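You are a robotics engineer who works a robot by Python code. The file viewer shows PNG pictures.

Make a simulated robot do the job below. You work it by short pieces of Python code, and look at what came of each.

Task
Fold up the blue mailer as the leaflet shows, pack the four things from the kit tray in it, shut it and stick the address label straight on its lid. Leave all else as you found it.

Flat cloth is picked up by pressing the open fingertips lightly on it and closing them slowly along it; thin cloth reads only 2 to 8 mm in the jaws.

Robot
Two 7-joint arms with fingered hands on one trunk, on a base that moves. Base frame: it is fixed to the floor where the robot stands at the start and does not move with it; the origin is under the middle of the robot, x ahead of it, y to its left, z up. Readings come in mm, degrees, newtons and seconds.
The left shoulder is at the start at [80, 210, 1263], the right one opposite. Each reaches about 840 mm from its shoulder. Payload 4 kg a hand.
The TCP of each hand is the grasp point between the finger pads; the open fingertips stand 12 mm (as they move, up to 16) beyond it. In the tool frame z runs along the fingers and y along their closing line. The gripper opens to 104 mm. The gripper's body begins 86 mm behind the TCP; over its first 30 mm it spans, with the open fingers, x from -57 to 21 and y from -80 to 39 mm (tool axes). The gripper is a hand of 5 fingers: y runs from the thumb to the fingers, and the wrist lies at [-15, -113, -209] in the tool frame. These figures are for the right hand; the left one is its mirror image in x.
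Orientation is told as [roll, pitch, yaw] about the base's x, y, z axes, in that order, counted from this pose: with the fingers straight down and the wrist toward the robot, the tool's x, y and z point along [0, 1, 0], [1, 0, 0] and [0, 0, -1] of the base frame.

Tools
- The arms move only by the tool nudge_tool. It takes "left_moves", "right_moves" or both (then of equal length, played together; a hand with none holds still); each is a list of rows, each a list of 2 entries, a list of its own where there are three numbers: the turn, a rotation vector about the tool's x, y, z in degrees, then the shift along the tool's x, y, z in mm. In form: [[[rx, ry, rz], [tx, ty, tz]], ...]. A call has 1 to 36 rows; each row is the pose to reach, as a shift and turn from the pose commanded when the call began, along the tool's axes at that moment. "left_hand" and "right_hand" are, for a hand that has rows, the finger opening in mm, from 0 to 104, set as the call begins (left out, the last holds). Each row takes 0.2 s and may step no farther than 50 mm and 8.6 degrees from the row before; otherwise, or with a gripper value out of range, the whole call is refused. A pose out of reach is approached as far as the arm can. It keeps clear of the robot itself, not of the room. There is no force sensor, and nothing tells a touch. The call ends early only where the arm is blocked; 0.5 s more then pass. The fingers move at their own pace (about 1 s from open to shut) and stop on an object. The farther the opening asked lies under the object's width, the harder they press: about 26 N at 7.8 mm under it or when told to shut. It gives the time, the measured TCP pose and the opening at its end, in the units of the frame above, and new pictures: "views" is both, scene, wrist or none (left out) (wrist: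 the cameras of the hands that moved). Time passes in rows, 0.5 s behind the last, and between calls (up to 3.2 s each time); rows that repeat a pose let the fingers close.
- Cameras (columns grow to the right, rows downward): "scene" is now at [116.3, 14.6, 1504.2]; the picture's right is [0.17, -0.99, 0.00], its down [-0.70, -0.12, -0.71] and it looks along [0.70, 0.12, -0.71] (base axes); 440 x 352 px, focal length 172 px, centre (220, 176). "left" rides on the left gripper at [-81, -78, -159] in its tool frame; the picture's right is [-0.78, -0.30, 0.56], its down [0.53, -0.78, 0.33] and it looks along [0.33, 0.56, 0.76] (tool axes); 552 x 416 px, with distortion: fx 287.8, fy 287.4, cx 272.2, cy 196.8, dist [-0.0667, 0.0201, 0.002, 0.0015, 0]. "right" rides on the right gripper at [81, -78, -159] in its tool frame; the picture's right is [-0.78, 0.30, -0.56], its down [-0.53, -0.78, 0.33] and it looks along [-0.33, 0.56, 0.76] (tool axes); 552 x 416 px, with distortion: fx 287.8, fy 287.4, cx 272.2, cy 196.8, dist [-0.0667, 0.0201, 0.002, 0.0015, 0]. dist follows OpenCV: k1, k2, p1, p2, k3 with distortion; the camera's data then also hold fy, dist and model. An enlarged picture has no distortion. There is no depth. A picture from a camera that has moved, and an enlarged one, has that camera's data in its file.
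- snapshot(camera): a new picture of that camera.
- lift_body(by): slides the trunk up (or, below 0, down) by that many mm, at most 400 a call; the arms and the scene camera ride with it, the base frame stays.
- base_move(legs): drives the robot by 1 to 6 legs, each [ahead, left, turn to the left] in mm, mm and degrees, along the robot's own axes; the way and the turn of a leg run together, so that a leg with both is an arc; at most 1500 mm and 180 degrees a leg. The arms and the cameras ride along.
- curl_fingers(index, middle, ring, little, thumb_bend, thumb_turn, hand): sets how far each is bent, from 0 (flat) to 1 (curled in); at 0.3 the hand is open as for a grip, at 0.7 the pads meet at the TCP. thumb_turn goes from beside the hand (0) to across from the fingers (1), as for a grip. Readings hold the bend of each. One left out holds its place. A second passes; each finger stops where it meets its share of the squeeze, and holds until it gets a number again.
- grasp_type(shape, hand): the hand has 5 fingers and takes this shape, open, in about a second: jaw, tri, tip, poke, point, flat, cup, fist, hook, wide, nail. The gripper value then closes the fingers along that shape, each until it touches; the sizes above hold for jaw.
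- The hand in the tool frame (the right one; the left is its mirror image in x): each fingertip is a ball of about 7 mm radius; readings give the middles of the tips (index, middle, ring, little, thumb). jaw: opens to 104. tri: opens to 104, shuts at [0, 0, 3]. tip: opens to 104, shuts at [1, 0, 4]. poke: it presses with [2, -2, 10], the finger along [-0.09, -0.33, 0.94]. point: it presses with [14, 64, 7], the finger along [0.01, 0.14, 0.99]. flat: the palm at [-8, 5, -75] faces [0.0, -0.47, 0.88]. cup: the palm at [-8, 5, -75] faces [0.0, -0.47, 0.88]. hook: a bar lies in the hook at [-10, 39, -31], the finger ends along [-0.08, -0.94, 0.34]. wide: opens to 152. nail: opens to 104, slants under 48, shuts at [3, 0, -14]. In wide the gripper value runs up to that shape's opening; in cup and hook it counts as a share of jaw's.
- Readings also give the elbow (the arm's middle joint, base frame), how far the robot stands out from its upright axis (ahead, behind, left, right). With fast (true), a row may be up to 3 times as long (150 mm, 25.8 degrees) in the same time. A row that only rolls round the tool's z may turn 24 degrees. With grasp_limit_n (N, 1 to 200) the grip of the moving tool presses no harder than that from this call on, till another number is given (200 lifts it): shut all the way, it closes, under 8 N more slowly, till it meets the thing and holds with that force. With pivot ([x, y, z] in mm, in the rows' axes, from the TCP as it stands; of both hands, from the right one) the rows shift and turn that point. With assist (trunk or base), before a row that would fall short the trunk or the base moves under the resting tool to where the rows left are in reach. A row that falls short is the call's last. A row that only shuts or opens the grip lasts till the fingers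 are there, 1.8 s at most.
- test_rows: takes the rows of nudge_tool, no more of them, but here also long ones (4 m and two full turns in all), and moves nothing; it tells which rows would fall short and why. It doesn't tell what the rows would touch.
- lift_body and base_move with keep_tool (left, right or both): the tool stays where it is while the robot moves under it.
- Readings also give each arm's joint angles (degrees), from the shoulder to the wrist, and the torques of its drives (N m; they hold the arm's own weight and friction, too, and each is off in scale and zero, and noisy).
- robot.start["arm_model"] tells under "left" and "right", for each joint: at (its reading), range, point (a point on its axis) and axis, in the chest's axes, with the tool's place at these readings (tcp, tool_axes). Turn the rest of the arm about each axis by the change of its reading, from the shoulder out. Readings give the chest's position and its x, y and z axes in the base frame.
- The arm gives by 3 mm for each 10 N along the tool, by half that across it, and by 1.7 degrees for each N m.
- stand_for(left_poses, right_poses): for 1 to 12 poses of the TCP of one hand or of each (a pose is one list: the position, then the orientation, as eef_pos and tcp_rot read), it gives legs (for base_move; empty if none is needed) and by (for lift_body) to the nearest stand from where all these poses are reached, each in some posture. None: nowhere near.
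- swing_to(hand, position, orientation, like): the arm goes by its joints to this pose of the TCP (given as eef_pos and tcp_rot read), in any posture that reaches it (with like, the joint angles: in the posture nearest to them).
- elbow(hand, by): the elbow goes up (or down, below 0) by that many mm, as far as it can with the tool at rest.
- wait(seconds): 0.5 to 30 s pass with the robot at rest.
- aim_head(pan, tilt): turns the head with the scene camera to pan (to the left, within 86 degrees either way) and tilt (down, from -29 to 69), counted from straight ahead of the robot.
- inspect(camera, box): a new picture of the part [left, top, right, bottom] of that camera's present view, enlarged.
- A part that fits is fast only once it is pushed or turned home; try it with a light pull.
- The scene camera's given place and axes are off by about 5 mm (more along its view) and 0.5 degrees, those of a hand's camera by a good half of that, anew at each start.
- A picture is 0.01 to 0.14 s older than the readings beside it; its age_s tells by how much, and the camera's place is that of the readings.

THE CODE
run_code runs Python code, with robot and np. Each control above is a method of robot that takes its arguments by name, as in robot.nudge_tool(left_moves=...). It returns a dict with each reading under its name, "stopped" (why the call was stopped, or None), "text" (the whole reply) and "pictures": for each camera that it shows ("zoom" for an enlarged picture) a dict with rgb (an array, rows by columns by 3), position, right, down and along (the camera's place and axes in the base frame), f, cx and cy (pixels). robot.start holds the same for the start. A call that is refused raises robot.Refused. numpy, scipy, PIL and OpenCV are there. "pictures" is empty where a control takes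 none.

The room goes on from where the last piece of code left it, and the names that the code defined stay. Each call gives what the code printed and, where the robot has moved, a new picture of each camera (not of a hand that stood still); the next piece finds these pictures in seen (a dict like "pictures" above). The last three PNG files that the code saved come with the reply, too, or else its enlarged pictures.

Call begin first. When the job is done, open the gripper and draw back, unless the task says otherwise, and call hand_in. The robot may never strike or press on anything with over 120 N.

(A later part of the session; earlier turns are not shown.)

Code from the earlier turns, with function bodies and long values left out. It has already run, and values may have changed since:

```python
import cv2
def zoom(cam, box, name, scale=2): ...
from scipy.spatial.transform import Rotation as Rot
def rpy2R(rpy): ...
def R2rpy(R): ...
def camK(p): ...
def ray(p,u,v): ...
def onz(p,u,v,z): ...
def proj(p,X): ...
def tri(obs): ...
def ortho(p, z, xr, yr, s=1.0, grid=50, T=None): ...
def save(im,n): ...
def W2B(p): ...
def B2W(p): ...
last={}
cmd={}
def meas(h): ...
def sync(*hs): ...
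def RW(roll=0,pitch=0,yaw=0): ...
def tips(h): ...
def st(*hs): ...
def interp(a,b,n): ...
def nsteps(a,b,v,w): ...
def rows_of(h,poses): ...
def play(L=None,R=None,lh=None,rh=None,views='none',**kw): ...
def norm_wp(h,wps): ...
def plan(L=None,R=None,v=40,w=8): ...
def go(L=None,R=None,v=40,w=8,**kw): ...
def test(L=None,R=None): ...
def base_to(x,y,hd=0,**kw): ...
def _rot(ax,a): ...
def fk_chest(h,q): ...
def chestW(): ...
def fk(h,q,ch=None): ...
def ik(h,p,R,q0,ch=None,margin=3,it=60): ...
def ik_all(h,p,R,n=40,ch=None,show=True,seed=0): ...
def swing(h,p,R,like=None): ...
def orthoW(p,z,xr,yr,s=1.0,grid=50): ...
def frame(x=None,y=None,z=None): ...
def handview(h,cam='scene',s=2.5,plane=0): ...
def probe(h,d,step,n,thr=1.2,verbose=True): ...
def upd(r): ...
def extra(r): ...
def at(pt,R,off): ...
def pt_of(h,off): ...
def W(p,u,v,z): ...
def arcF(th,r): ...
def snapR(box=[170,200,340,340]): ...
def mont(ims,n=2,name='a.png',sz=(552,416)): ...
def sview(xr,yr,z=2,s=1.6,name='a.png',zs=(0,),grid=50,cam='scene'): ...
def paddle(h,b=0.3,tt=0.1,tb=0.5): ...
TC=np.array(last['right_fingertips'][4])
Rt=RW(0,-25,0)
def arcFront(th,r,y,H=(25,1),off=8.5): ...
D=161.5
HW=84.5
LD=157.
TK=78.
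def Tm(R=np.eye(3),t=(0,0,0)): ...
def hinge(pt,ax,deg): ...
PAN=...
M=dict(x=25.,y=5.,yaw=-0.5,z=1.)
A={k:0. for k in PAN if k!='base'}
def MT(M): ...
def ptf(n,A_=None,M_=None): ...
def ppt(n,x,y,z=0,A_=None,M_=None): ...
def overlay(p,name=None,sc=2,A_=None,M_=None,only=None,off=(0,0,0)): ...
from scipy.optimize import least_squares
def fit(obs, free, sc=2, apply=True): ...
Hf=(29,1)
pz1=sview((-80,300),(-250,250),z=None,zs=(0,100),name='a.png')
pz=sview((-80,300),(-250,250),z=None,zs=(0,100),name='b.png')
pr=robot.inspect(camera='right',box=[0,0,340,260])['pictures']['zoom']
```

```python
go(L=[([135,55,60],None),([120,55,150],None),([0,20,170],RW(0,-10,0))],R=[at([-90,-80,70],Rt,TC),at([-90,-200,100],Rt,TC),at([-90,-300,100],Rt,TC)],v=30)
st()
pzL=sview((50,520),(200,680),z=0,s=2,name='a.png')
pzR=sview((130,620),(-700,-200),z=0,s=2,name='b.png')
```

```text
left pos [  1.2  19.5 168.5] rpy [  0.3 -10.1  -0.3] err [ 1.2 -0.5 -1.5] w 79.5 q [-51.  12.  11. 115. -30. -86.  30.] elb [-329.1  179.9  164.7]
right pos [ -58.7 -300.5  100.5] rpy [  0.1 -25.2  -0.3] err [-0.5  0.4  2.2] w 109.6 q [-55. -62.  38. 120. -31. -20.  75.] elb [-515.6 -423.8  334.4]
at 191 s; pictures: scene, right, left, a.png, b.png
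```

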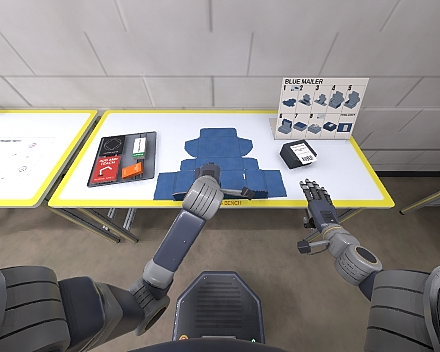

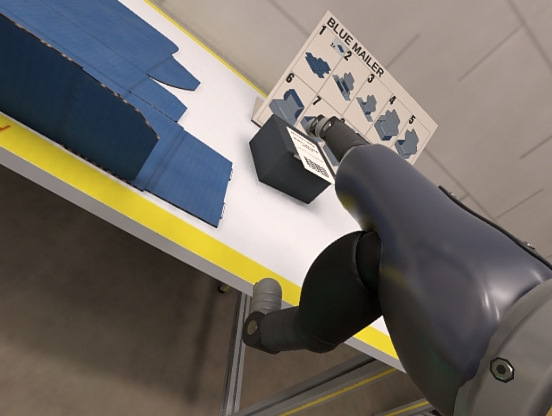

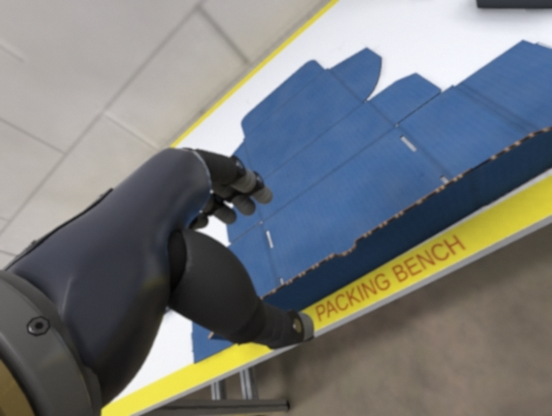

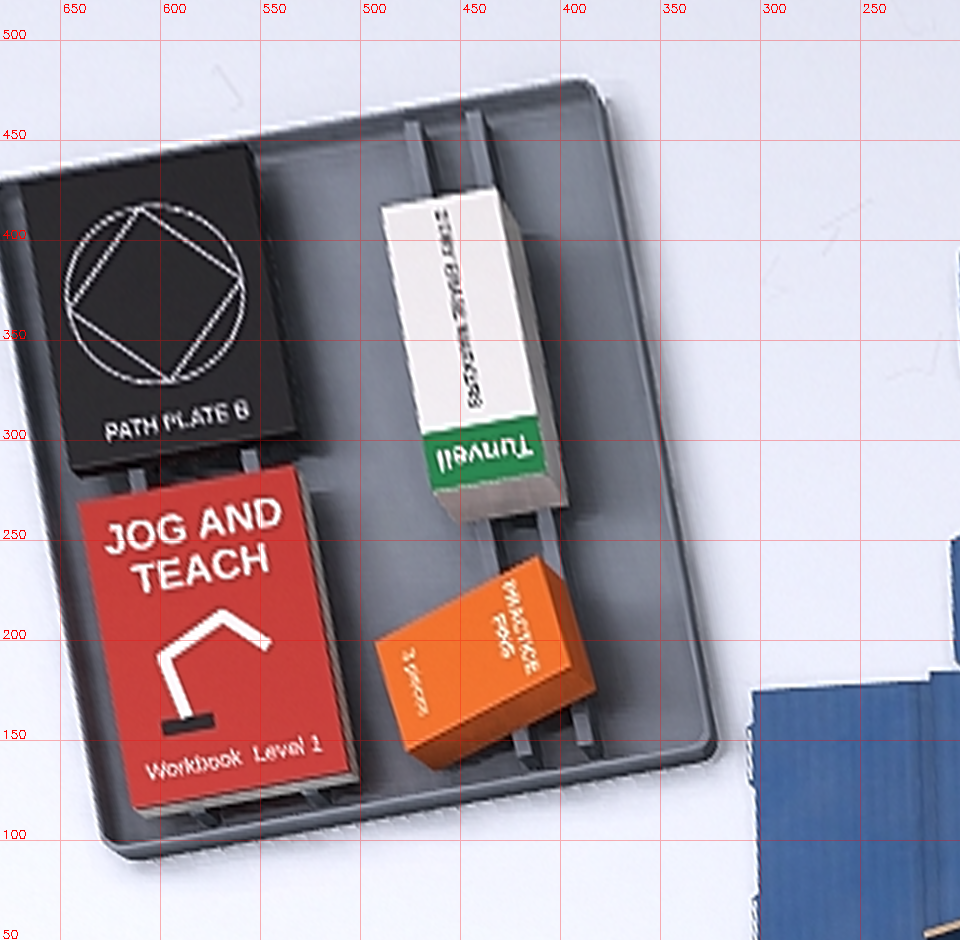

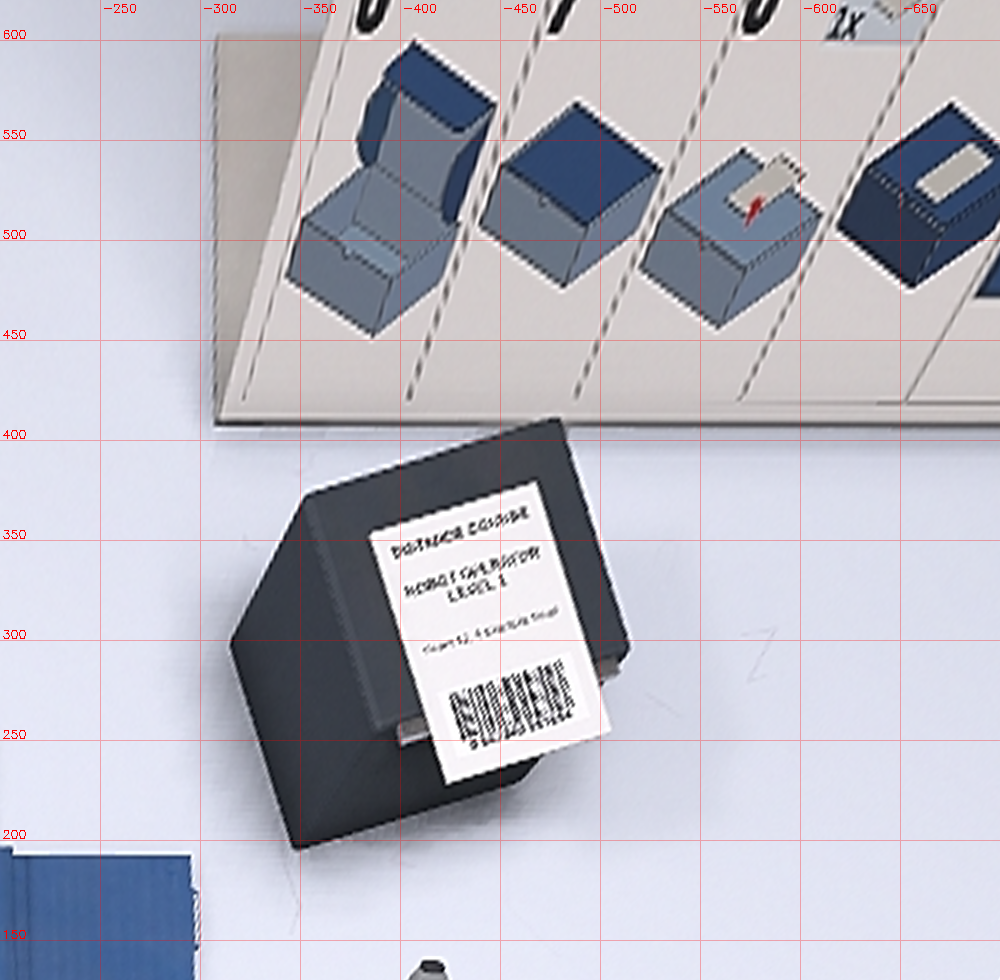

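```python
OBS=[np.array(o,np.float32) for o in ([(140,320),(475,375),(425,680),(88,622)],[(298,-314),(196,-346),(230,-460),(332,-428)],[(405,-307),(602,-307),(602,-700),(405,-700)])]
def outline(A_,M_):
    o=[]
    for n in PAN:
        T=ptf(n,A_,M_); q=np.array([[x,y,0,1] for x,y in PAN[n][3]+[PAN[n][3][0]]])@T.T
        o.append(np.vstack([np.linspace(q[i,:3],q[i+1,:3],5) for i in range(len(q)-1)]))
    return np.vstack(o)
def clear(A_,M_):
    o=outline(A_,M_); return [round(min(-cv2.pointPolygonTest(ob,(float(x),float(y)),True) for x,y,_ in o)) for ob in OBS]
def Mc(cx,cy,yaw):
    t=np.radians(yaw); return dict(x=cx-D/2*np.cos(t),y=cy-D/2*np.sin(t),yaw=yaw,z=1.)
path=[(109,1,1.8),(85,-5,0),(80,-5,-10),(80,0,-20),(80,15,-30),(80,40,-40),(80,65,-50),(80,85,-60),(80,90,-75),(80,90,-90)]
for c in path: print(c,clear(A,Mc(*c)))
def gripF(M_,yl=0,z=55): 
    T=MT(M_); return (T@np.array([-z*np.cos(np.radians(A['F']))/np.sin(np.radians(A['F'])),yl,z,1]))[:3], RW(0,-6,M_['yaw'])
test(L=[gripF(M)]+[gripF(Mc(*c)) for c in path])
```

```text
(109, 1, 1.8) [17, 50, 128]
(85, -5, 0) [24, 56, 117]
(80, -5, -10) [33, 78, 98]
(80, 0, -20) [21, 39, 74]
(80, 15, -30) [13, 38, 49]
(80, 40, -40) [16, 26, 73]
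(80, 65, -50) [26, 23, 94]
(80, 85, -60) [47, 36, 102]
(80, 90, -75) [111, 47, 131]
(80, 90, -90) [141, 43, 174]
every row is in reach
left fingertips at the last pose, as now bent (base frame): [[612.0, 314.0, 857.0], [628.0, 320.0, 857.0], [644.0, 326.0, 861.0], [657.0, 333.0, 876.0], [584.0, 404.0, 848.0]]
at 191 s; pictures: scene
```

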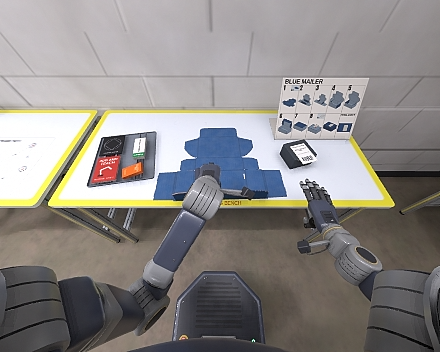

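```python
g,Rg=gripF(M,yl=-10); print(g)
go(L=[(g+[-5,0,80],Rg),None],lh=45,v=20)
go(L=[(g,Rg),None],v=15)
pa=robot.snapshot(camera='left')['pictures']['left']
go(L=[None,None,None],lh=0,grasp_limit_n=18); st('left'); print(last['left_fingertips'])
pz=sview((-80,300),(-250,250),z=None,zs=(0,100),name='a.png')
pr=zoom('right',[0,0,200,150],'b.png')
```

```text
[ 23.  -11.6  56. ]
left pos [ 25.  -12.2  56.5] rpy [ 0.2 -6.3  1.3] err [ 2.  -0.6  0.5] w 0.0 q [-53.  10.  13.  94. -31. -71.  43.] elb [-336.9  182.8  163.3]
[[-6.1, 5.2, 3.6], [11.8, 3.6, 3.7], [27.3, 3.4, -0.2], [43.1, 1.9, -12.8], [-0.2, -7.6, 2.4]]
at 196 s; pictures: scene, left, a.png, b.png
```

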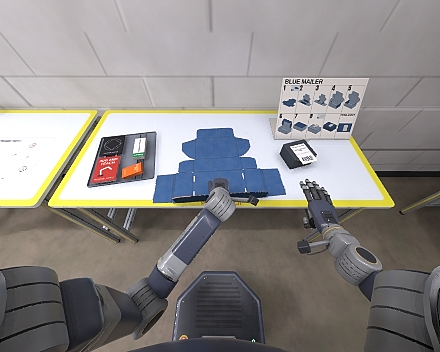

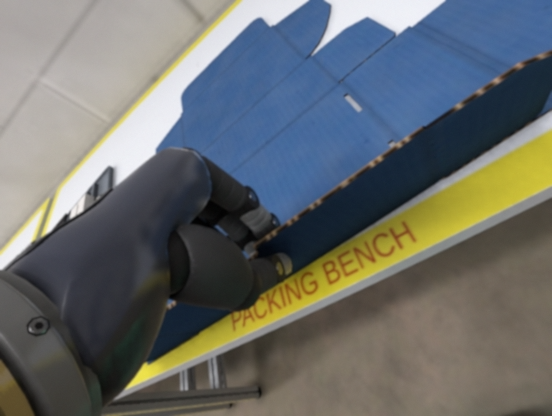

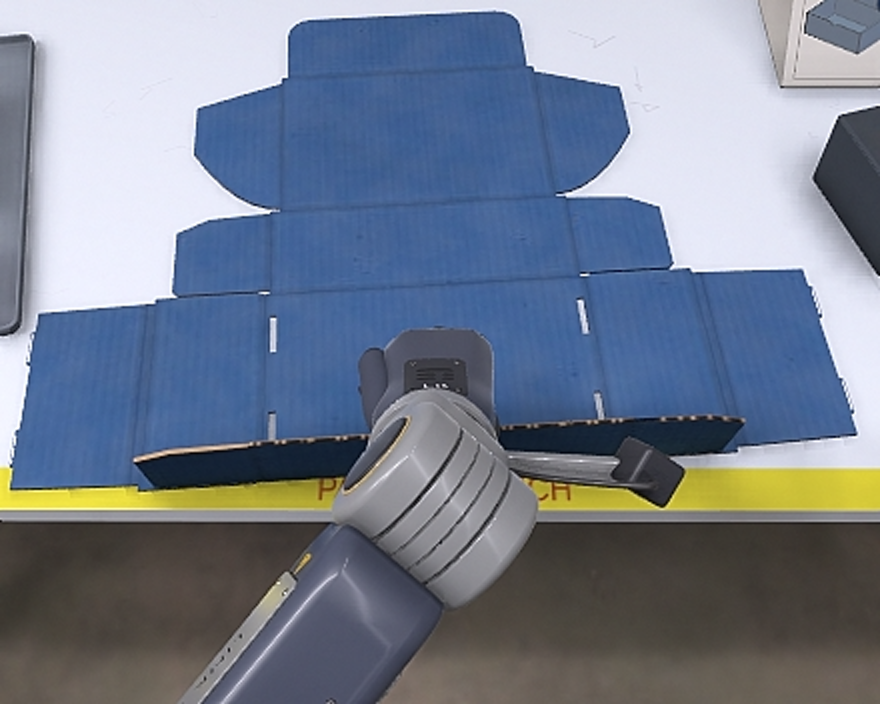

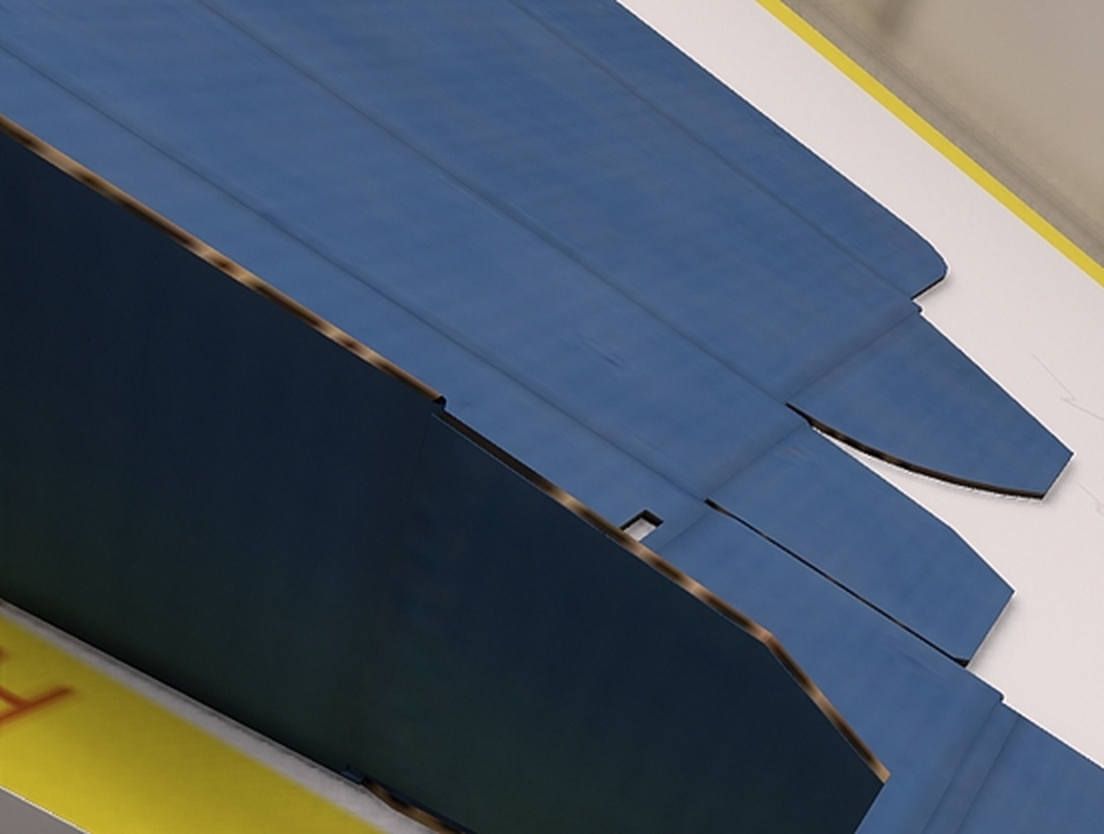

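```python
fit([(pz,'base',D,124.5,270,293),(pz,'SR',D,-209,691,268),(pz,'SL',D,209,156,299),(pz,'tuck',D+HW+LD,108.5,288,78),(pz,'SL',0,209,139,490),(pz,'F',-HW,122,255,442)],['x','y','yaw','F'])
def grab(h): 
    return np.linalg.inv(MT(M))@Tm(cmd[h][1],cmd[h][0])
def held(G,M_):
    T=MT(M_)@G; return (T[:3,3],T[:3,:3])
G=grab('left')
go(L=[held(G,Mc(*c)) for c in [(100,-5,2)]+path[1:5]]+[None],v=12,w=3); M.update(Mc(*path[4])); st('left')
pz=sview((-200,550),(-400,400),z=None,zs=(0,100),name=None); overlay(pz,'a.png');
```

```text
{'x': 25.8, 'y': -2.2, 'yaw': 4.4, 'F': 79.8} res [1.8 1.1 2.3 0.7 2.4 2.3]
left pos [ 2.5 47.5 57.5] rpy [ -0.2  -6.1 -32.3] err [ 0.  -1.7  1.5] w 0.0 q [-41.  -1.  23. 105.  12. -62. -16.] elb [-379.1  224.1  160.8]
at 200 s; pictures: scene, left, a.png
```

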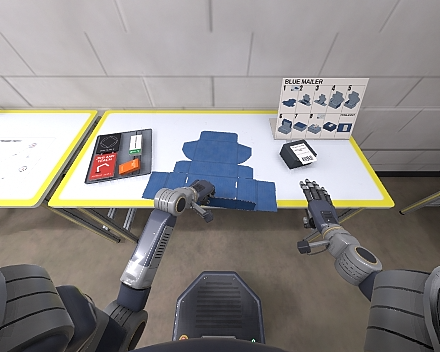

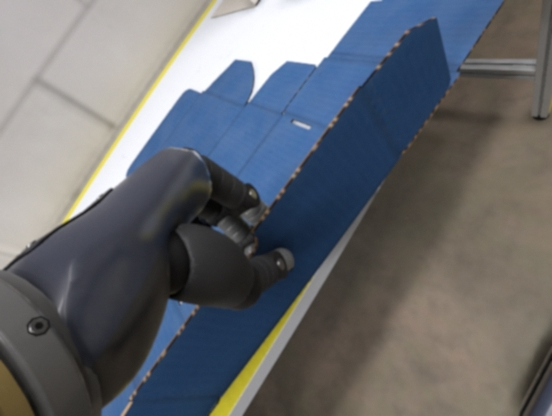

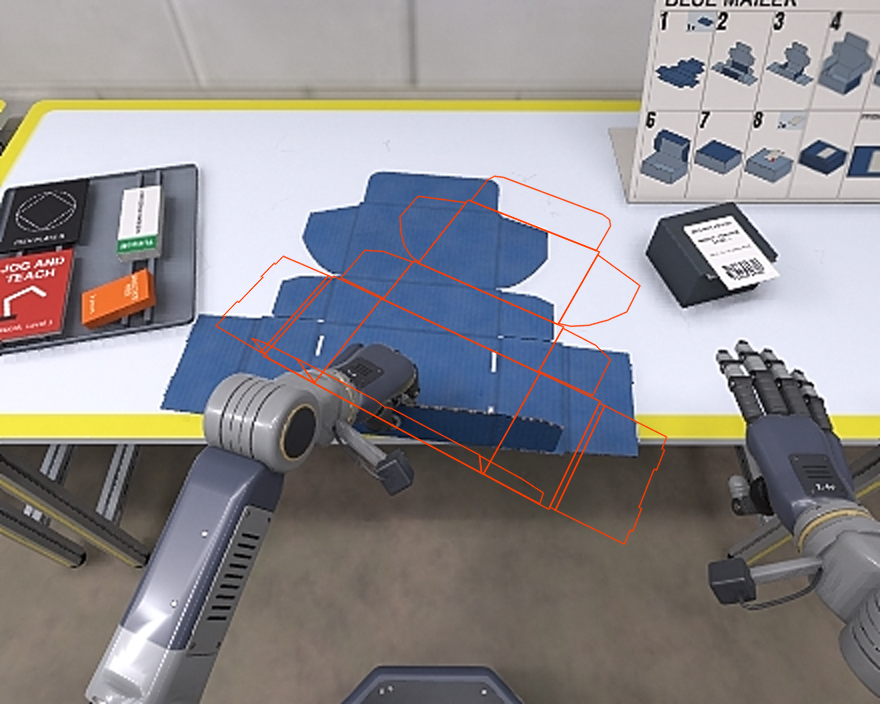

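```python
fit([(pz,'tuck',D+HW+LD,108.5,365,203),(pz,'tuck',D+HW+LD,-108.5,497,209),(pz,'IR',6,-298,637,457),(pz,'IR',D-6,-298,633,353),(pz,'IL',6,298,161,408),(pz,'IL',D-6,298,199,315)],['x','y','yaw'])
pzL2=sview((50,520),(200,680),z=0,s=2,name='a.png')
print(last['left_fingertips'])
```

```text
{'x': -3.3, 'y': 55.9, 'yaw': -6.2} res [1.5 6.  2.  5.  1.3 2.5]
[[-7.4, 8.9, 3.8], [10.7, 2.0, 3.3], [27.0, 0.5, -1.2], [42.5, 0.9, -13.5], [-3.2, -6.2, 1.9]]
at 200 s; pictures: a.png
```

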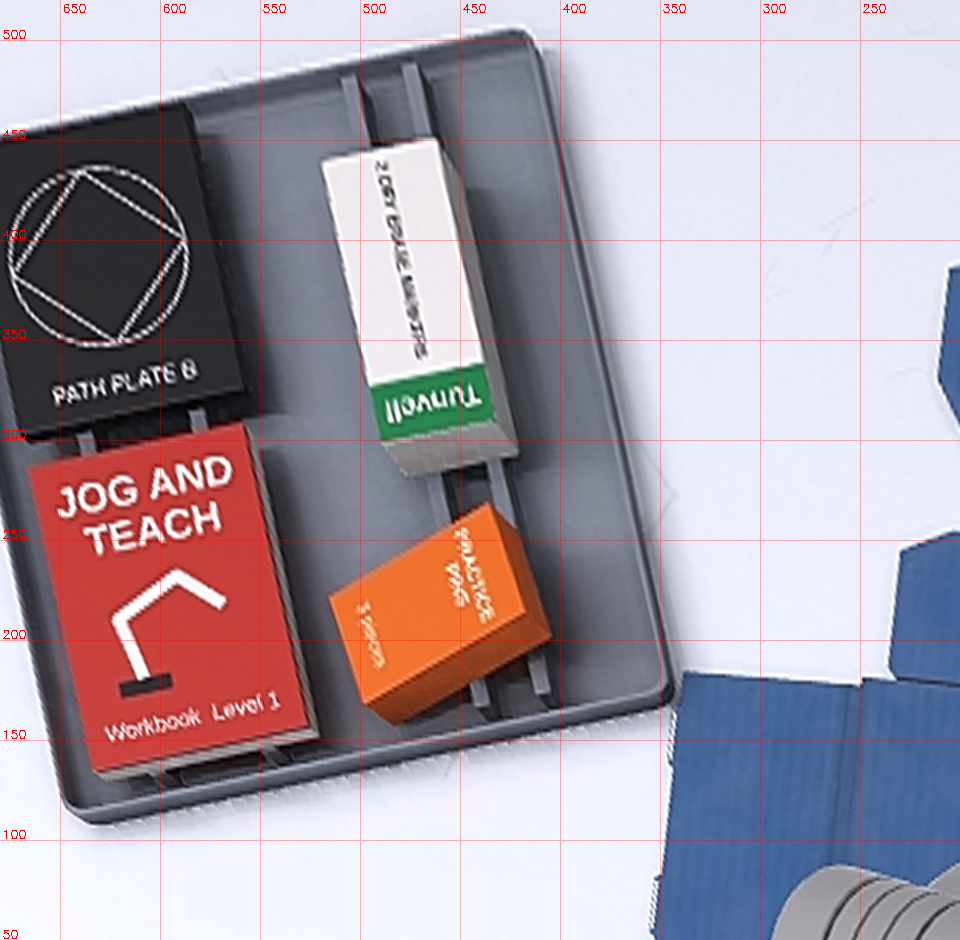

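```python
OBS0=[o.copy() for o in OBS]
OBS[0]=np.array([(165,341),(500,405),(440,708),(106,642)],np.float32)
p0,R_=cmd['left']
go(L=[(p0+[-3,-40,0],R_),None],v=8)
pz=sview((-200,550),(-400,400),z=None,zs=(0,100),name='a.png'); print(last['left_fingertips'])
```

```text
[[-4.4, 6.5, 3.1], [10.8, 4.4, 4.2], [26.2, 2.0, -0.4], [42.3, 0.5, -12.8], [1.6, -8.7, 1.4]]
at 202 s; pictures: scene, left, a.png
```

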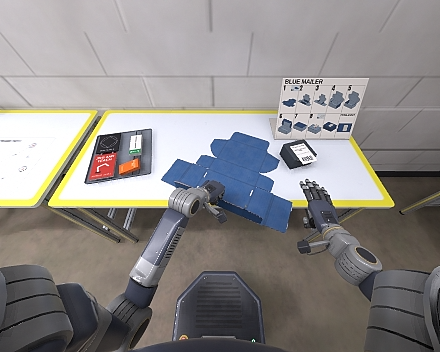

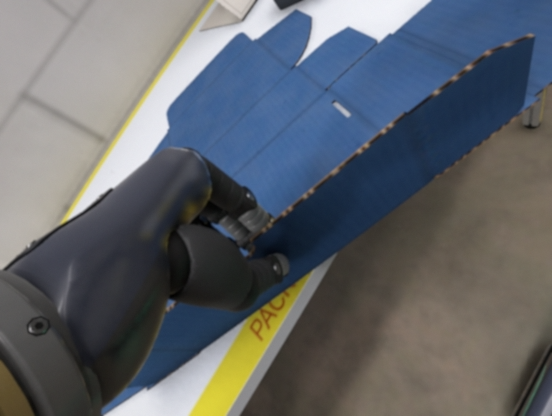

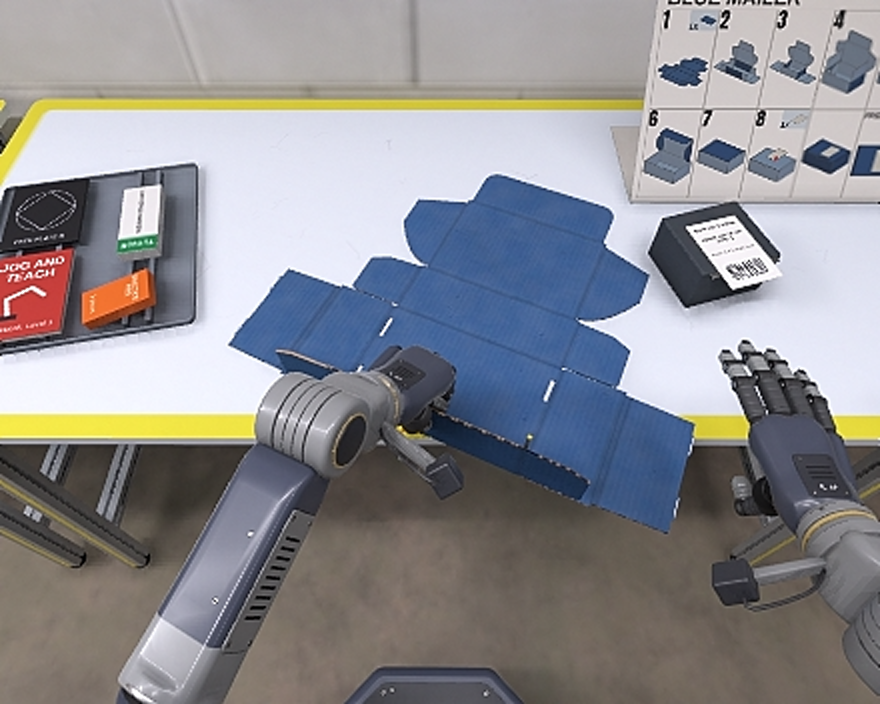

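```python
from scipy.optimize import minimize
def masks(p):
    im=p['rgb'].astype(float); r,g,b=im[...,0],im[...,1],im[...,2]
    blue=((b-r)>0.42*b)&(b>25)&(g>r+8)
    bright=(im.max(2)>165)&~blue
    return blue,bright
def render(p,A_,M_,ss=2):
    H,Wd=p['rgb'].shape[:2]; m=np.zeros((H*ss,Wd*ss),np.uint8)
    for n in PAN:
        q=(np.array([[x,y,0,1] for x,y in PAN[n][3]])@ptf(n,A_,M_).T)[:,:3]
        uv=(proj(p,W2B(q)+p.get('offB',0))+0.5)*ss-0.5
        cv2.fillPoly(m,[np.round(np.clip(uv,-3000,3000)*16).astype(np.int32)],255,cv2.LINE_8,4)
    return cv2.resize(m,(Wd,H),interpolation=cv2.INTER_AREA)/255.
def autofit(p,free=('x','y','yaw'),step=None,verbose=True):
    ps=p if isinstance(p,list) else [p]
    ws=[]
    for p in ps:
        bl,br=masks(p); ws.append(cv2.GaussianBlur(bl*1.-br*1.-0.03*(~bl&~br),(0,0),1.0))
    def un(v):
        A_=dict(A);M_=dict(M)
        for k,x in zip(free,v): (A_ if k in A else M_)[k]=float(x)
        return A_,M_
    def cost(v):
        a=un(v); return -sum((render(p,*a)*w).sum() for p,w in zip(ps,ws))
    v=np.array([A[k] if k in A else M.get(k,0) for k in free],float)
    for sc in (1,0.4):
        sim=np.vstack([v]+[v+np.eye(len(v))[i]*sc*(10 if free[i] in('x','y') else 3 if free[i] in('yaw','z','roll','pitch') else 8) for i in range(len(v))])
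        v=minimize(cost,v,method='Nelder-Mead',options=dict(initial_simplex=sim,xatol=0.1,fatol=1,maxfev=120*len(v))).x
    A_,M_=un(v); A.update(A_); M.update(M_)
    if verbose: print({k:round(float(x),1) for k,x in zip(free,v)})
M.update(x=5,y=15,yaw=-24); autofit(pz); print(clear(A,M))
def ctr(): return ppt('base',D/2,0)
print(ctr())
for c in [(85,10,-25),(85,35,-32),(82,58,-40),(80,78,-48),(80,90,-56),(80,95,-65),(80,95,-78),(80,95,-90)]: print(c,clear(A,Mc(*c)),clear(A,Mc(c[0],c[1],c[2]+5)),clear(A,Mc(c[0],c[1],c[2]-5)))
overlay(pz,'a.png');
```

```text
{'x': -0.3, 'y': 20.6, 'yaw': -25.2}
[60, 19, 37]
[ 72.7 -13.8   1. ]
(85, 10, -25) [34, 38, 58] [38, 48, 84] [36, 32, 42]
(85, 35, -32) [16, 54, 60] [11, 59, 73] [30, 42, 62]
(82, 58, -40) [16, 44, 83] [1, 73, 78] [33, 22, 87]
(80, 78, -48) [24, 37, 105] [6, 48, 101] [44, 33, 104]
(80, 90, -56) [45, 42, 111] [24, 46, 113] [67, 41, 105]
(80, 95, -65) [80, 49, 108] [57, 46, 111] [103, 54, 115]
(80, 95, -78) [128, 49, 148] [112, 55, 124] [138, 46, 172]
(80, 95, -90) [151, 48, 177] [142, 46, 172] [157, 62, 189]
at 202 s; pictures: a.png
```

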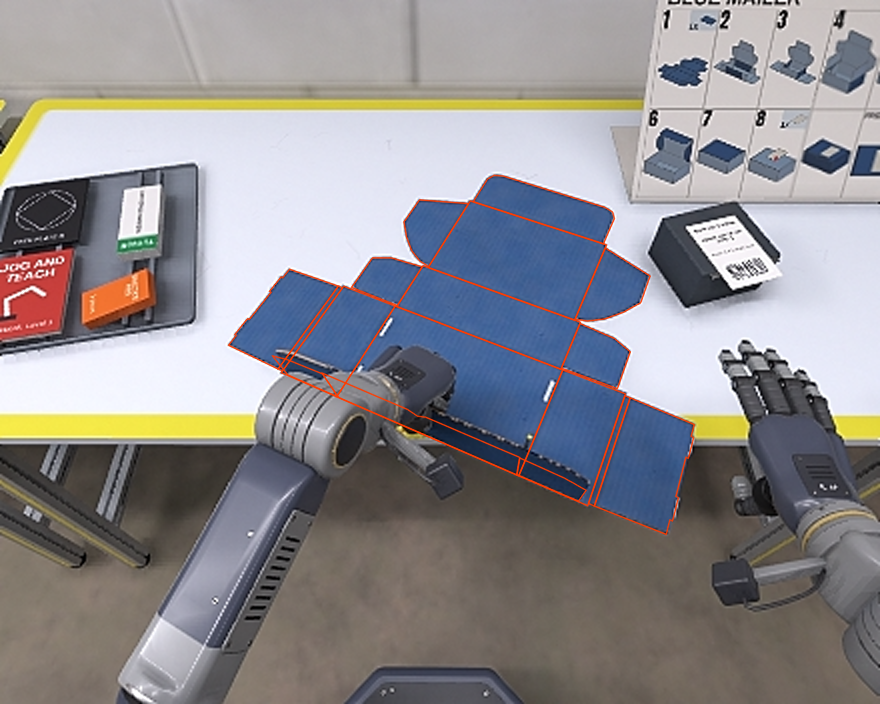

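```python
def look(free=('x','y','yaw'),name=None,xr=(-230,550),yr=(-400,400),zs=(0,100)):
    global pz
    pz=sview(xr,yr,z=None,zs=zs,name=None); autofit(pz,free)
    if name: overlay(pz,name)
for c in [(70,8,-28),(66,28,-35),(66,48,-43),(66,68,-51),(70,85,-60),(75,92,-70),(80,95,-80),(80,95,-90)]:
    G=grab('left'); print('plan',c,clear(A,Mc(*c)))
    go(L=[held(G,Mc(*c)),None],v=8,w=2.5); M.update(Mc(*c))
    look(); cl=clear(A,M); print('   got',ctr(),cl)
    if min(cl)<10 or abs(M['yaw']-c[2])>7: break
overlay(pz,'a.png'); st('left')
```

```text
plan (70, 8, -28) [41, 37, 52]
{'x': -0.4, 'y': 45.7, 'yaw': -28.0}
   got [70.8  7.7  1. ] [40, 36, 51]
plan (66, 28, -35) [28, 39, 70]
{'x': 1.2, 'y': 73.0, 'yaw': -32.0}
   got [69.7 30.3  1. ] [18, 54, 66]
plan (66, 48, -43) [33, 21, 91]
{'x': 7.0, 'y': 103.6, 'yaw': -38.8}
   got [70. 53.  1.] [15, 43, 88]
plan (66, 68, -51) [43, 29, 106]
{'x': 13.3, 'y': 129.2, 'yaw': -51.5}
   got [63.6 66.   1. ] [46, 27, 105]
plan (70, 85, -60) [65, 39, 107]
{'x': 29.1, 'y': 152.9, 'yaw': -61.7}
   got [67.4 81.8  1. ] [76, 37, 105]
plan (75, 92, -70) [105, 53, 117]
{'x': 45.8, 'y': 167.0, 'yaw': -68.9}
   got [74.9 91.7  1. ] [101, 52, 114]
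plan (80, 95, -80) [132, 47, 158]
{'x': 63.8, 'y': 172.9, 'yaw': -77.5}
   got [81.3 94.1  1. ] [127, 48, 144]
plan (80, 95, -90) [151, 48, 177]
{'x': 79.1, 'y': 175.6, 'yaw': -89.4}
   got [80.  94.9  1. ] [150, 47, 176]
left pos [ 78.  176.2  56.9] rpy [  -0.1   -5.9 -105.8] err [ 0.8 -1.6  0.9] w 0.0 q [   0.   44.   24.   49.   22. -112. -116.] elb [-156.4  207.4  233. ]
at 213 s; pictures: scene, left, a.png
```

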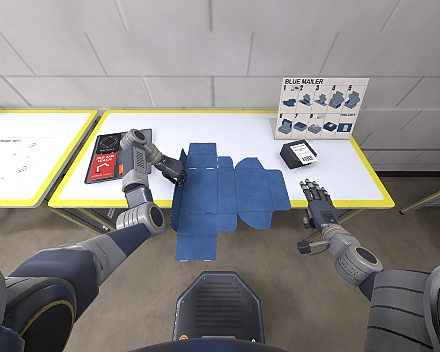

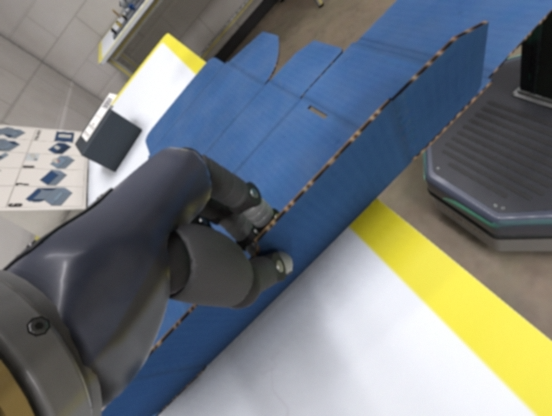

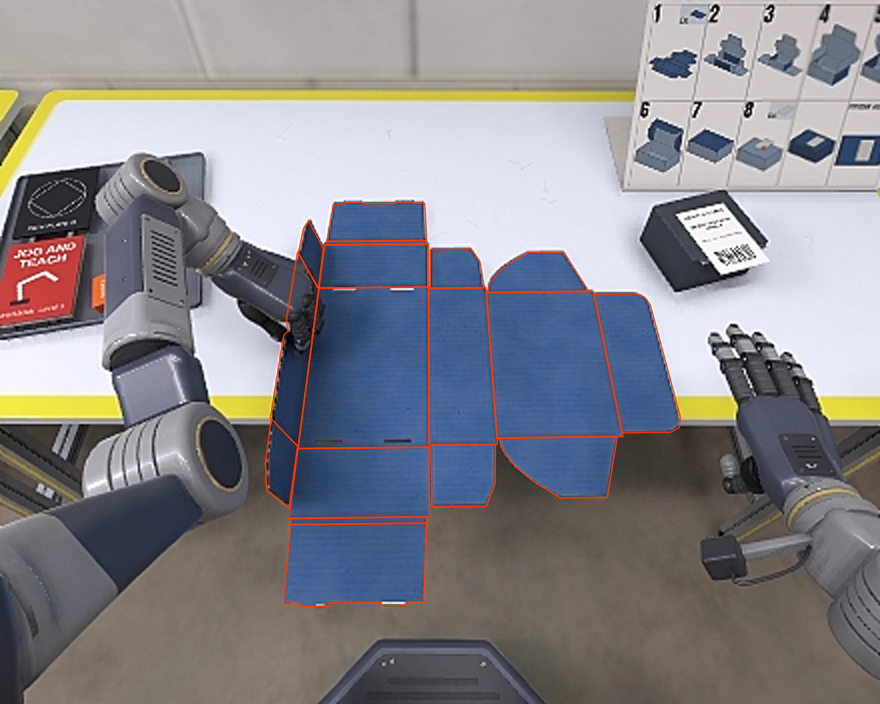

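```python
p0,R_=cmd['left']
go(L=[None,None,(p0,RW(0,-6,-95))],lh=45,grasp_limit_n=30,w=5)
go(L=[(p0+[0,3,80],RW(0,0,-90))],v=20)
upd(robot.grasp_type(shape='flat',hand='right'))
base_to(-550,-20)
go(L=[([-60,180,270],RW(0,0,-70))],R=[([-150,-300,220],RW(0,-25,0))])
upd(robot.lift_body(by=-110)); sync(); st()
upd(robot.aim_head(pan=0,tilt=45))
look(name='a.png')
ft=np.array([0,.8,.6]); nt=np.array([0,-.6,.8])
def flatR(f,n):
    f=np.array(f,float); f/=np.linalg.norm(f); n=np.array(n,float); n=n-f*(f@n); n/=np.linalg.norm(n)
    return np.array([np.cross(f,n),f,n]).T@np.array([[1,0,0],ft,nt])
MR=np.array(last['right_fingertips'][1]); print(last['right_fingertips'])
def pushB(th,r=68,X=-22,al=17,off=8.5):
    T=MT(M); t=np.radians(th); ex=T[:3,1]; ey=T[:3,0]; ez=np.array([0,0,1.])
    er=np.cos(t)*ey+np.sin(t)*ez; en=-np.sin(t)*ey+np.cos(t)*ez
    h=ppt('base',D,0); h=h+ex*(X-h[0])
    a=np.radians(al); R=flatR(np.cos(a)*ex+np.sin(a)*en,en)
    return at(h+r*er-off*en,R,MR)
for th in (-10,45,90,137):
    print(th); ik_all('right',*pushB(th),n=15)
```

```text
base [-549.8  -19.6] -0.10000000000000142 None
left pos [-61.  181.8 161.4] rpy [ -0.1  -0.1 -70.1] err [0. 0. 0.] w 44.4 q [  29.   50.  -20.   90.   60. -115.  -47.] elb [-284.9  305.3  141.2]
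right pos [-151.7 -301.1  110.9] rpy [  0.1 -25.   -0. ] err [0. 0. 0.] w 96.0 q [-66. -66.  62. 137.  11. -39.  50.] elb [-599.5 -475.4  240.9]
{'x': 78.8, 'y': 175.6, 'yaw': -89.4}
[[12.6, 96.0, -25.3], [-11.0, 105.4, -19.0], [-32.8, 96.9, -24.3], [-55.3, 76.3, -37.2], [40.1, 56.1, -46.6]]
-10
[  -0.   16.  -78.   43. -106.  -98.  -33.] elb [-392. -249.   63.] wr [-292.  -33. -121.] mg 17
[-90.  12.  63.  43.  21.  83. 160.] elb [-488. -174.   58.] wr [-292.  -34. -121.] mg 12
[ -83.   10.   50.   43. -153.  -84.  -22.] elb [-481. -187.   55.] wr [-292.  -33. -121.] mg 11
[   0.   24.  -99.   43.  -86. -106.  -34.] elb [-345. -250.   81.] wr [-292.  -33. -121.] mg 9
[  -3.   30. -111.   43.  109.  111.  147.] elb [-315. -240.   96.] wr [-292.  -34. -121.] mg 4
[ 85. -27. -75.  43. 161. -83.  -5.] elb [-501.  -91.   88.] wr [-292.  -34. -121.] mg 3
[-97.  21.  91.  43.  -2.  81. 169.] elb [-503. -126.   72.] wr [-292.  -34. -121.] mg 3
[104. -43. -39.  43. 110. -96.   9.] elb [-430.  -16.  145.] wr [-292.  -33. -121.] mg 3
45
[  62.   25. -130.   78. -120.  -61.  -87.] elb [-417. -360.   87.] wr [-291. -115.  -34.] mg 17
[  34.   42. -135.   78.  -90.  -83.  -93.] elb [-302. -360.  141.] wr [-291. -115.  -34.] mg 12
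[-96. -17.  43.  78.  40.  52. 102.] elb [-474. -330.   70.] wr [-291. -115.  -34.] mg 11
[  24.   49. -140.   78.  102.   92.   88.] elb [-260. -337.  167.] wr [-291. -115.  -34.] mg 7
[-103.   40.  134.   78.  -75.   71.  164.] elb [-530.  -36.  131.] wr [-291. -115.  -34.] mg 4
[104. -56. -32.  78.  73. -96. -16.] elb [-420.   24.  200.] wr [-291. -115.  -34.] mg 3
[ 24. -15. -40.  78. 161. -47. -42.] elb [-561. -202.   67.] wr [-291. -115.  -34.] mg 3
90
[-29. -12.  -5.  98.  -0.   4.  89.] elb [-541. -270.   63.] wr [-291. -103.   65.] mg 49
[-38. -12.   2.  98.  31.   4.  60.] elb [-535. -279.   63.] wr [-291. -103.   65.] mg 49
[ -57.  -13.   18.   98. -116.   -7. -150.] elb [-521. -297.   64.] wr [-291. -103.   65.] mg 22
[  29.   57. -134.   98.  -61.  -65. -147.] elb [-252. -369.  200.] wr [-291. -103.   65.] mg 13
[ -93.   63.  137.   98. -123.   70.  142.] elb [-498.   42.  228.] wr [-291. -103.   65.] mg 10
[  22.   63. -138.   98.  125.   73.   38.] elb [-222. -345.  230.] wr [-291. -103.   65.] mg 9
[-23. -12. -10.  98. 160.  -4. -72.] elb [-545. -265.   64.] wr [-291. -103.   65.] mg 4
[ 87. -62. -43.  98.  57. -70. -38.] elb [-499.   42.  227.] wr [-291. -103.   65.] mg 4
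137
[  26.   32. -103.  100.  -30.  -60.  121.] elb [-333. -317.  100.] wr [-292.  -20.  127.] mg 44
[-81.   1.  32. 100. -35. -42.  86.] elb [-483. -241.   53.] wr [-292.  -20.  127.] mg 26
[  54.  -28.  -79.  100.  157.   28. -137.] elb [-571. -126.   89.] wr [-292.  -20.  127.] mg 7
[-100.   74.  129.  100.   32.  -34.  -67.] elb [-537.   56.  285.] wr [-292.  -20.  127.] mg 7
[ 70. -61. -61. 100.  21. -27. -38.] elb [-577.   16.  215.] wr [-292.  -20.  127.] mg 5
[ -87.   88.  143.  100. -145.   45.   89.] elb [-464.   71.  356.] wr [-292.  -20.  127.] mg 4
[  14.   56. -116.  100.  161.   71.  -34.] elb [-228. -307.  193.] wr [-292.  -20.  127.] mg 3
[  69.  -59.  -63.  100. -161.   26.  147.] elb [-581.    8.  206.] wr [-292.  -20.  127.] mg 3
at 225 s; pictures: scene, right, left, a.png
```

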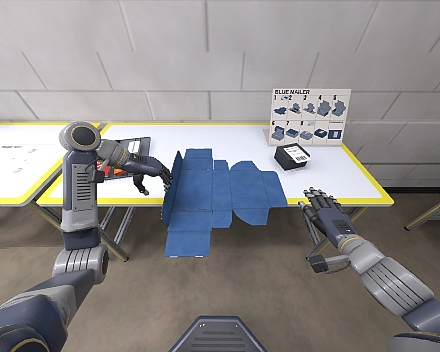

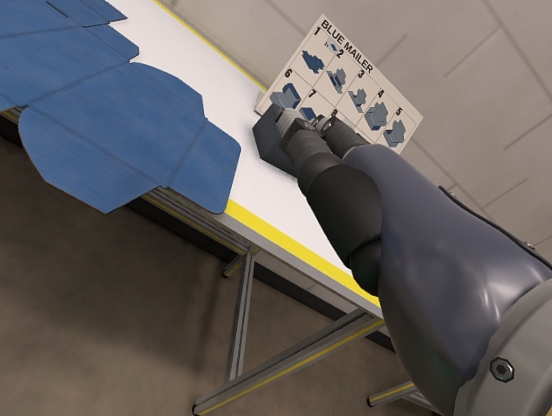

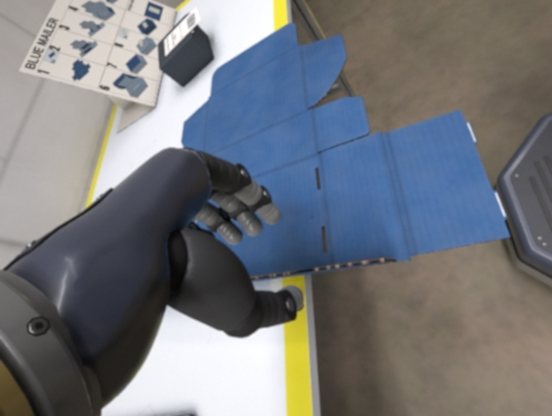

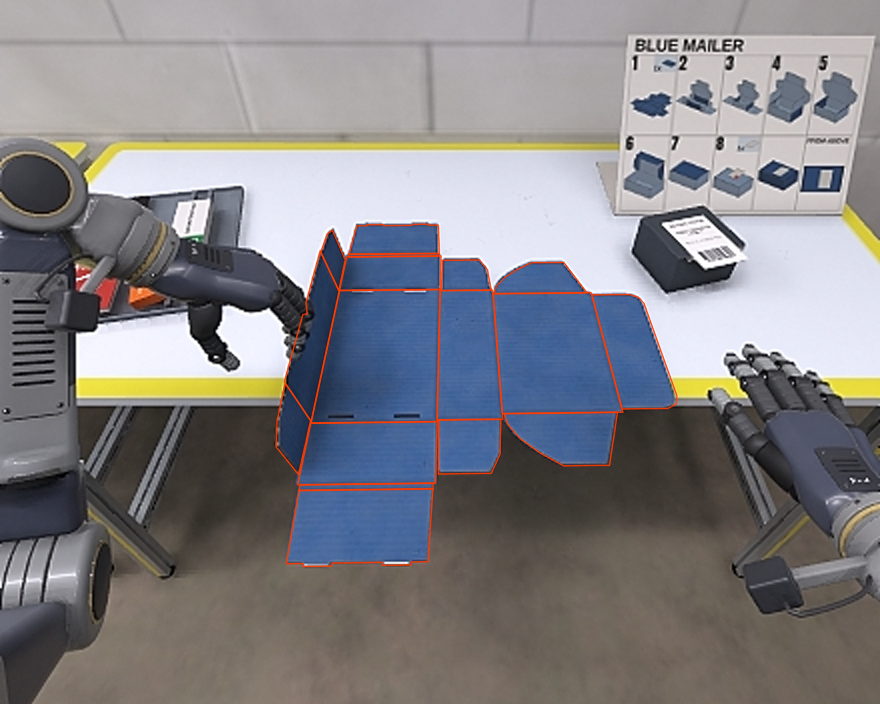

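```python
go(L=[([25,112,160],RW(0,0,-80)),([25,108,22],None),None],lh=45,v=25); st('left'); print(tips('left'))
go(L=[([25,108,7],None),None],v=3); st('left'); print(tips('left'),last['left_joint torques'])
def sh(pR,d): return (pR[0]+np.array(d,float),pR[1])
appr=[sh(pushB(110),[-100,-260,40]),sh(pushB(60),[-100,-240,-60]),sh(pushB(20),[-80,-170,-70]),sh(pushB(0),[-50,-60,-40]),sh(pushB(0),[0,0,-20])]
arc=[pushB(t,X=np.interp(t,[45,75],[-22,12])) for t in range(0,106,7)]
test(R=appr+arc)
```

```text
left pos [ 25.3 106.7  21.5] rpy [  0.1  -0.3 -79.9] err [ 0.3 -1.3 -0.5] w 44.4 q [ 21.  51. -36.  59.  62. -88. -67.] elb [-269.3  281.1  148.5]
[[ 23.6  77.   17.2]
 [ 41.3  80.3  18.3]
 [ 57.   81.9  21.5]
 [ 73.1  82.4  33.3]
 [ 19.8 136.6  18.9]]
left pos [ 25.7 107.2  14.7] rpy [  0.5  -0.1 -80. ] err [ 0.7 -0.8  7.7] w 46.3 q [ 21.  51. -36.  58.  62. -87. -68.] elb [-266.9  281.   149.2]
[[ 24.7  78.2  10.9]
 [ 41.7  80.7  11.4]
 [ 57.4  82.3  14.8]
 [ 73.3  82.8  26.7]
 [ 20.2 137.1  12.2]] [-0.09, 4.8, 0.11, 0.75, -0.51, 0.34, 0.03]
every row is in reach
right fingertips at the last pose, as now bent (base frame): [[580.0, 192.0, 890.0], [592.0, 192.0, 867.0], [585.0, 182.0, 846.0], [567.0, 163.0, 826.0], [539.0, 175.0, 919.0]]
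at 229 s; pictures: scene, left
```

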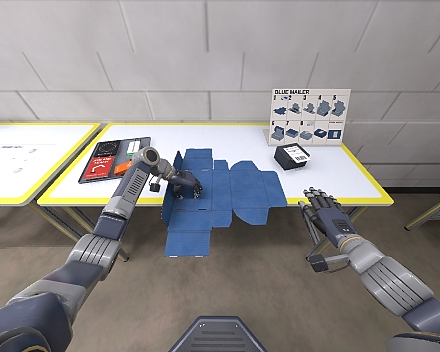

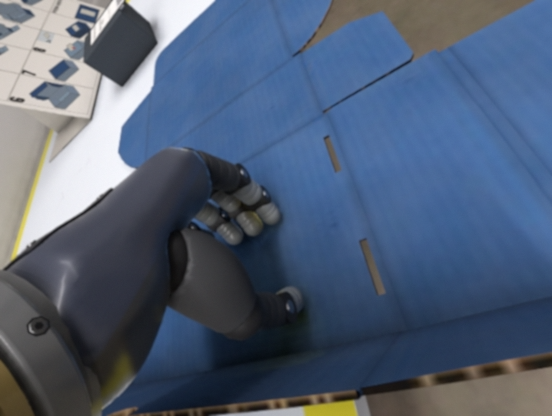

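```python
go(R=appr[:3],v=35,w=8); st('right')
go(R=appr[3:]+[None],v=20); st('right'); print(tips('right'))
look(name='a.png')
```

```text
right pos [-194.  -218.3    0.4] rpy [158.8  18.8  -6.2] err [ 0.  -1.5 -0.1] w 96.0 q [  9. -16.   4.  54. 158. -86.  -7.] elb [-568.3 -212.9   66.1]
right pos [-112.8  -66.5   24.7] rpy [179.8  19.7   0.6] err [ 1.   0.6 -1.5] w 96.0 q [ 90. -29. -64.  42. 142. -86.  -6.] elb [-486.6  -73.4   93.6]
[[ -30.8  -78.3  -31.4]
 [ -20.1  -54.6  -28.8]
 [ -30.1  -32.9  -30.9]
 [ -54.1  -10.7  -36.2]
 [ -75.2 -106.4  -38. ]]
{'x': 79.3, 'y': 175.8, 'yaw': -89.3}
at 237 s; pictures: scene, right, a.png
```

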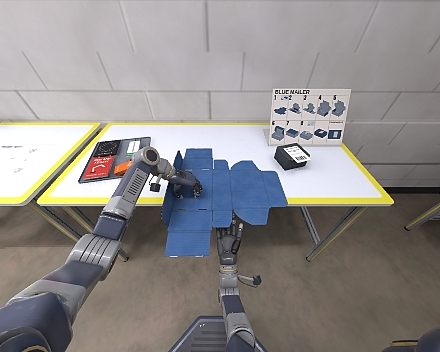

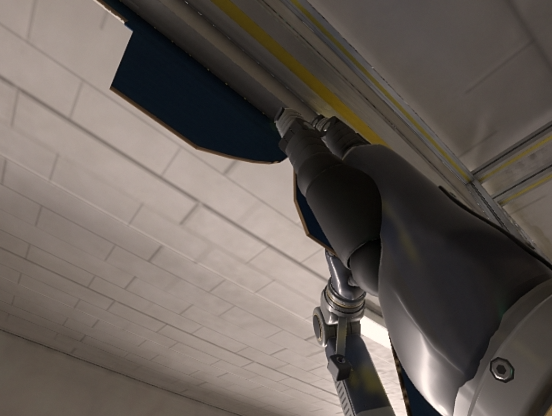

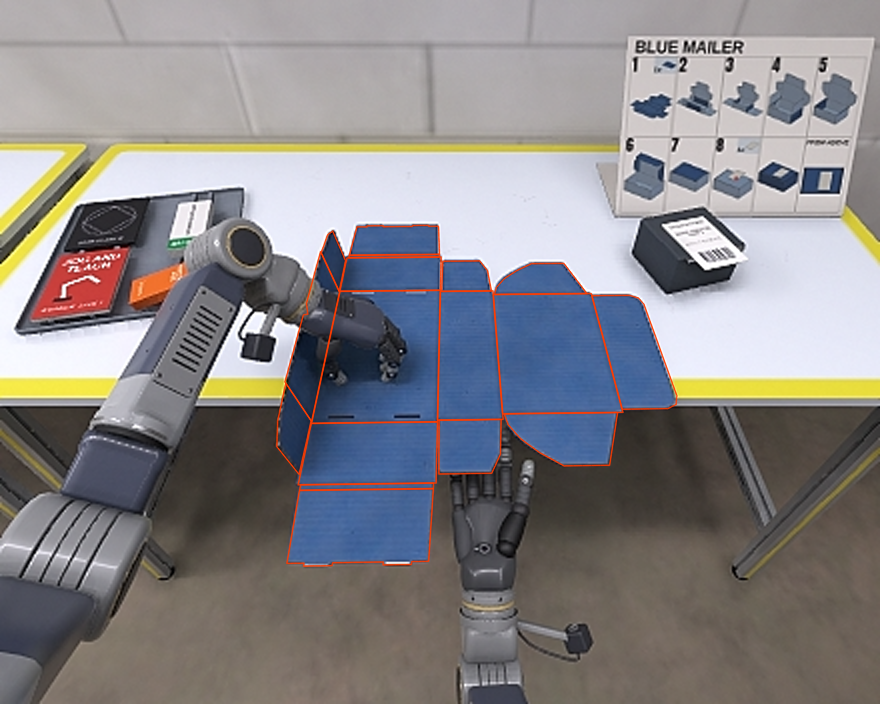

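```python
go(R=arc[:9]+[None],v=20); st(); print(last['right_fingertips'],last['right_joint torques'])
A['B']=52
look(free=('x','y','yaw','B','lid'),name='a.png',zs=(0,300))
```

```text
left pos [ 27.8 107.7  15.3] rpy [  0.4  -0.3 -79.5] err [ 2.8 -0.3  8.3] w 45.5 q [ 21.  51. -36.  58.  62. -87. -68.] elb [-265.9  278.6  147.3]
right pos [-101.8    3.6   88. ] rpy [122.1  11.4 -16.7] err [ 0.3 -1.8 -3.8] w 96.0 q [ 63. -31. -51.  83. 113. -53. -22.] elb [-558.9  -88.4  101.5]
[[12.1, 96.0, -23.8], [-9.8, 105.7, -19.2], [-32.8, 96.9, -24.3], [-55.3, 76.3, -37.2], [40.1, 56.1, -46.6]] [-0.45, -5.28, -5.79, 8.55, 0.22, -2.1, -0.15]
{'x': 79.4, 'y': 179.3, 'yaw': -86.9, 'B': 57.4, 'lid': -4.7}
at 240 s; pictures: scene, right, a.png
```

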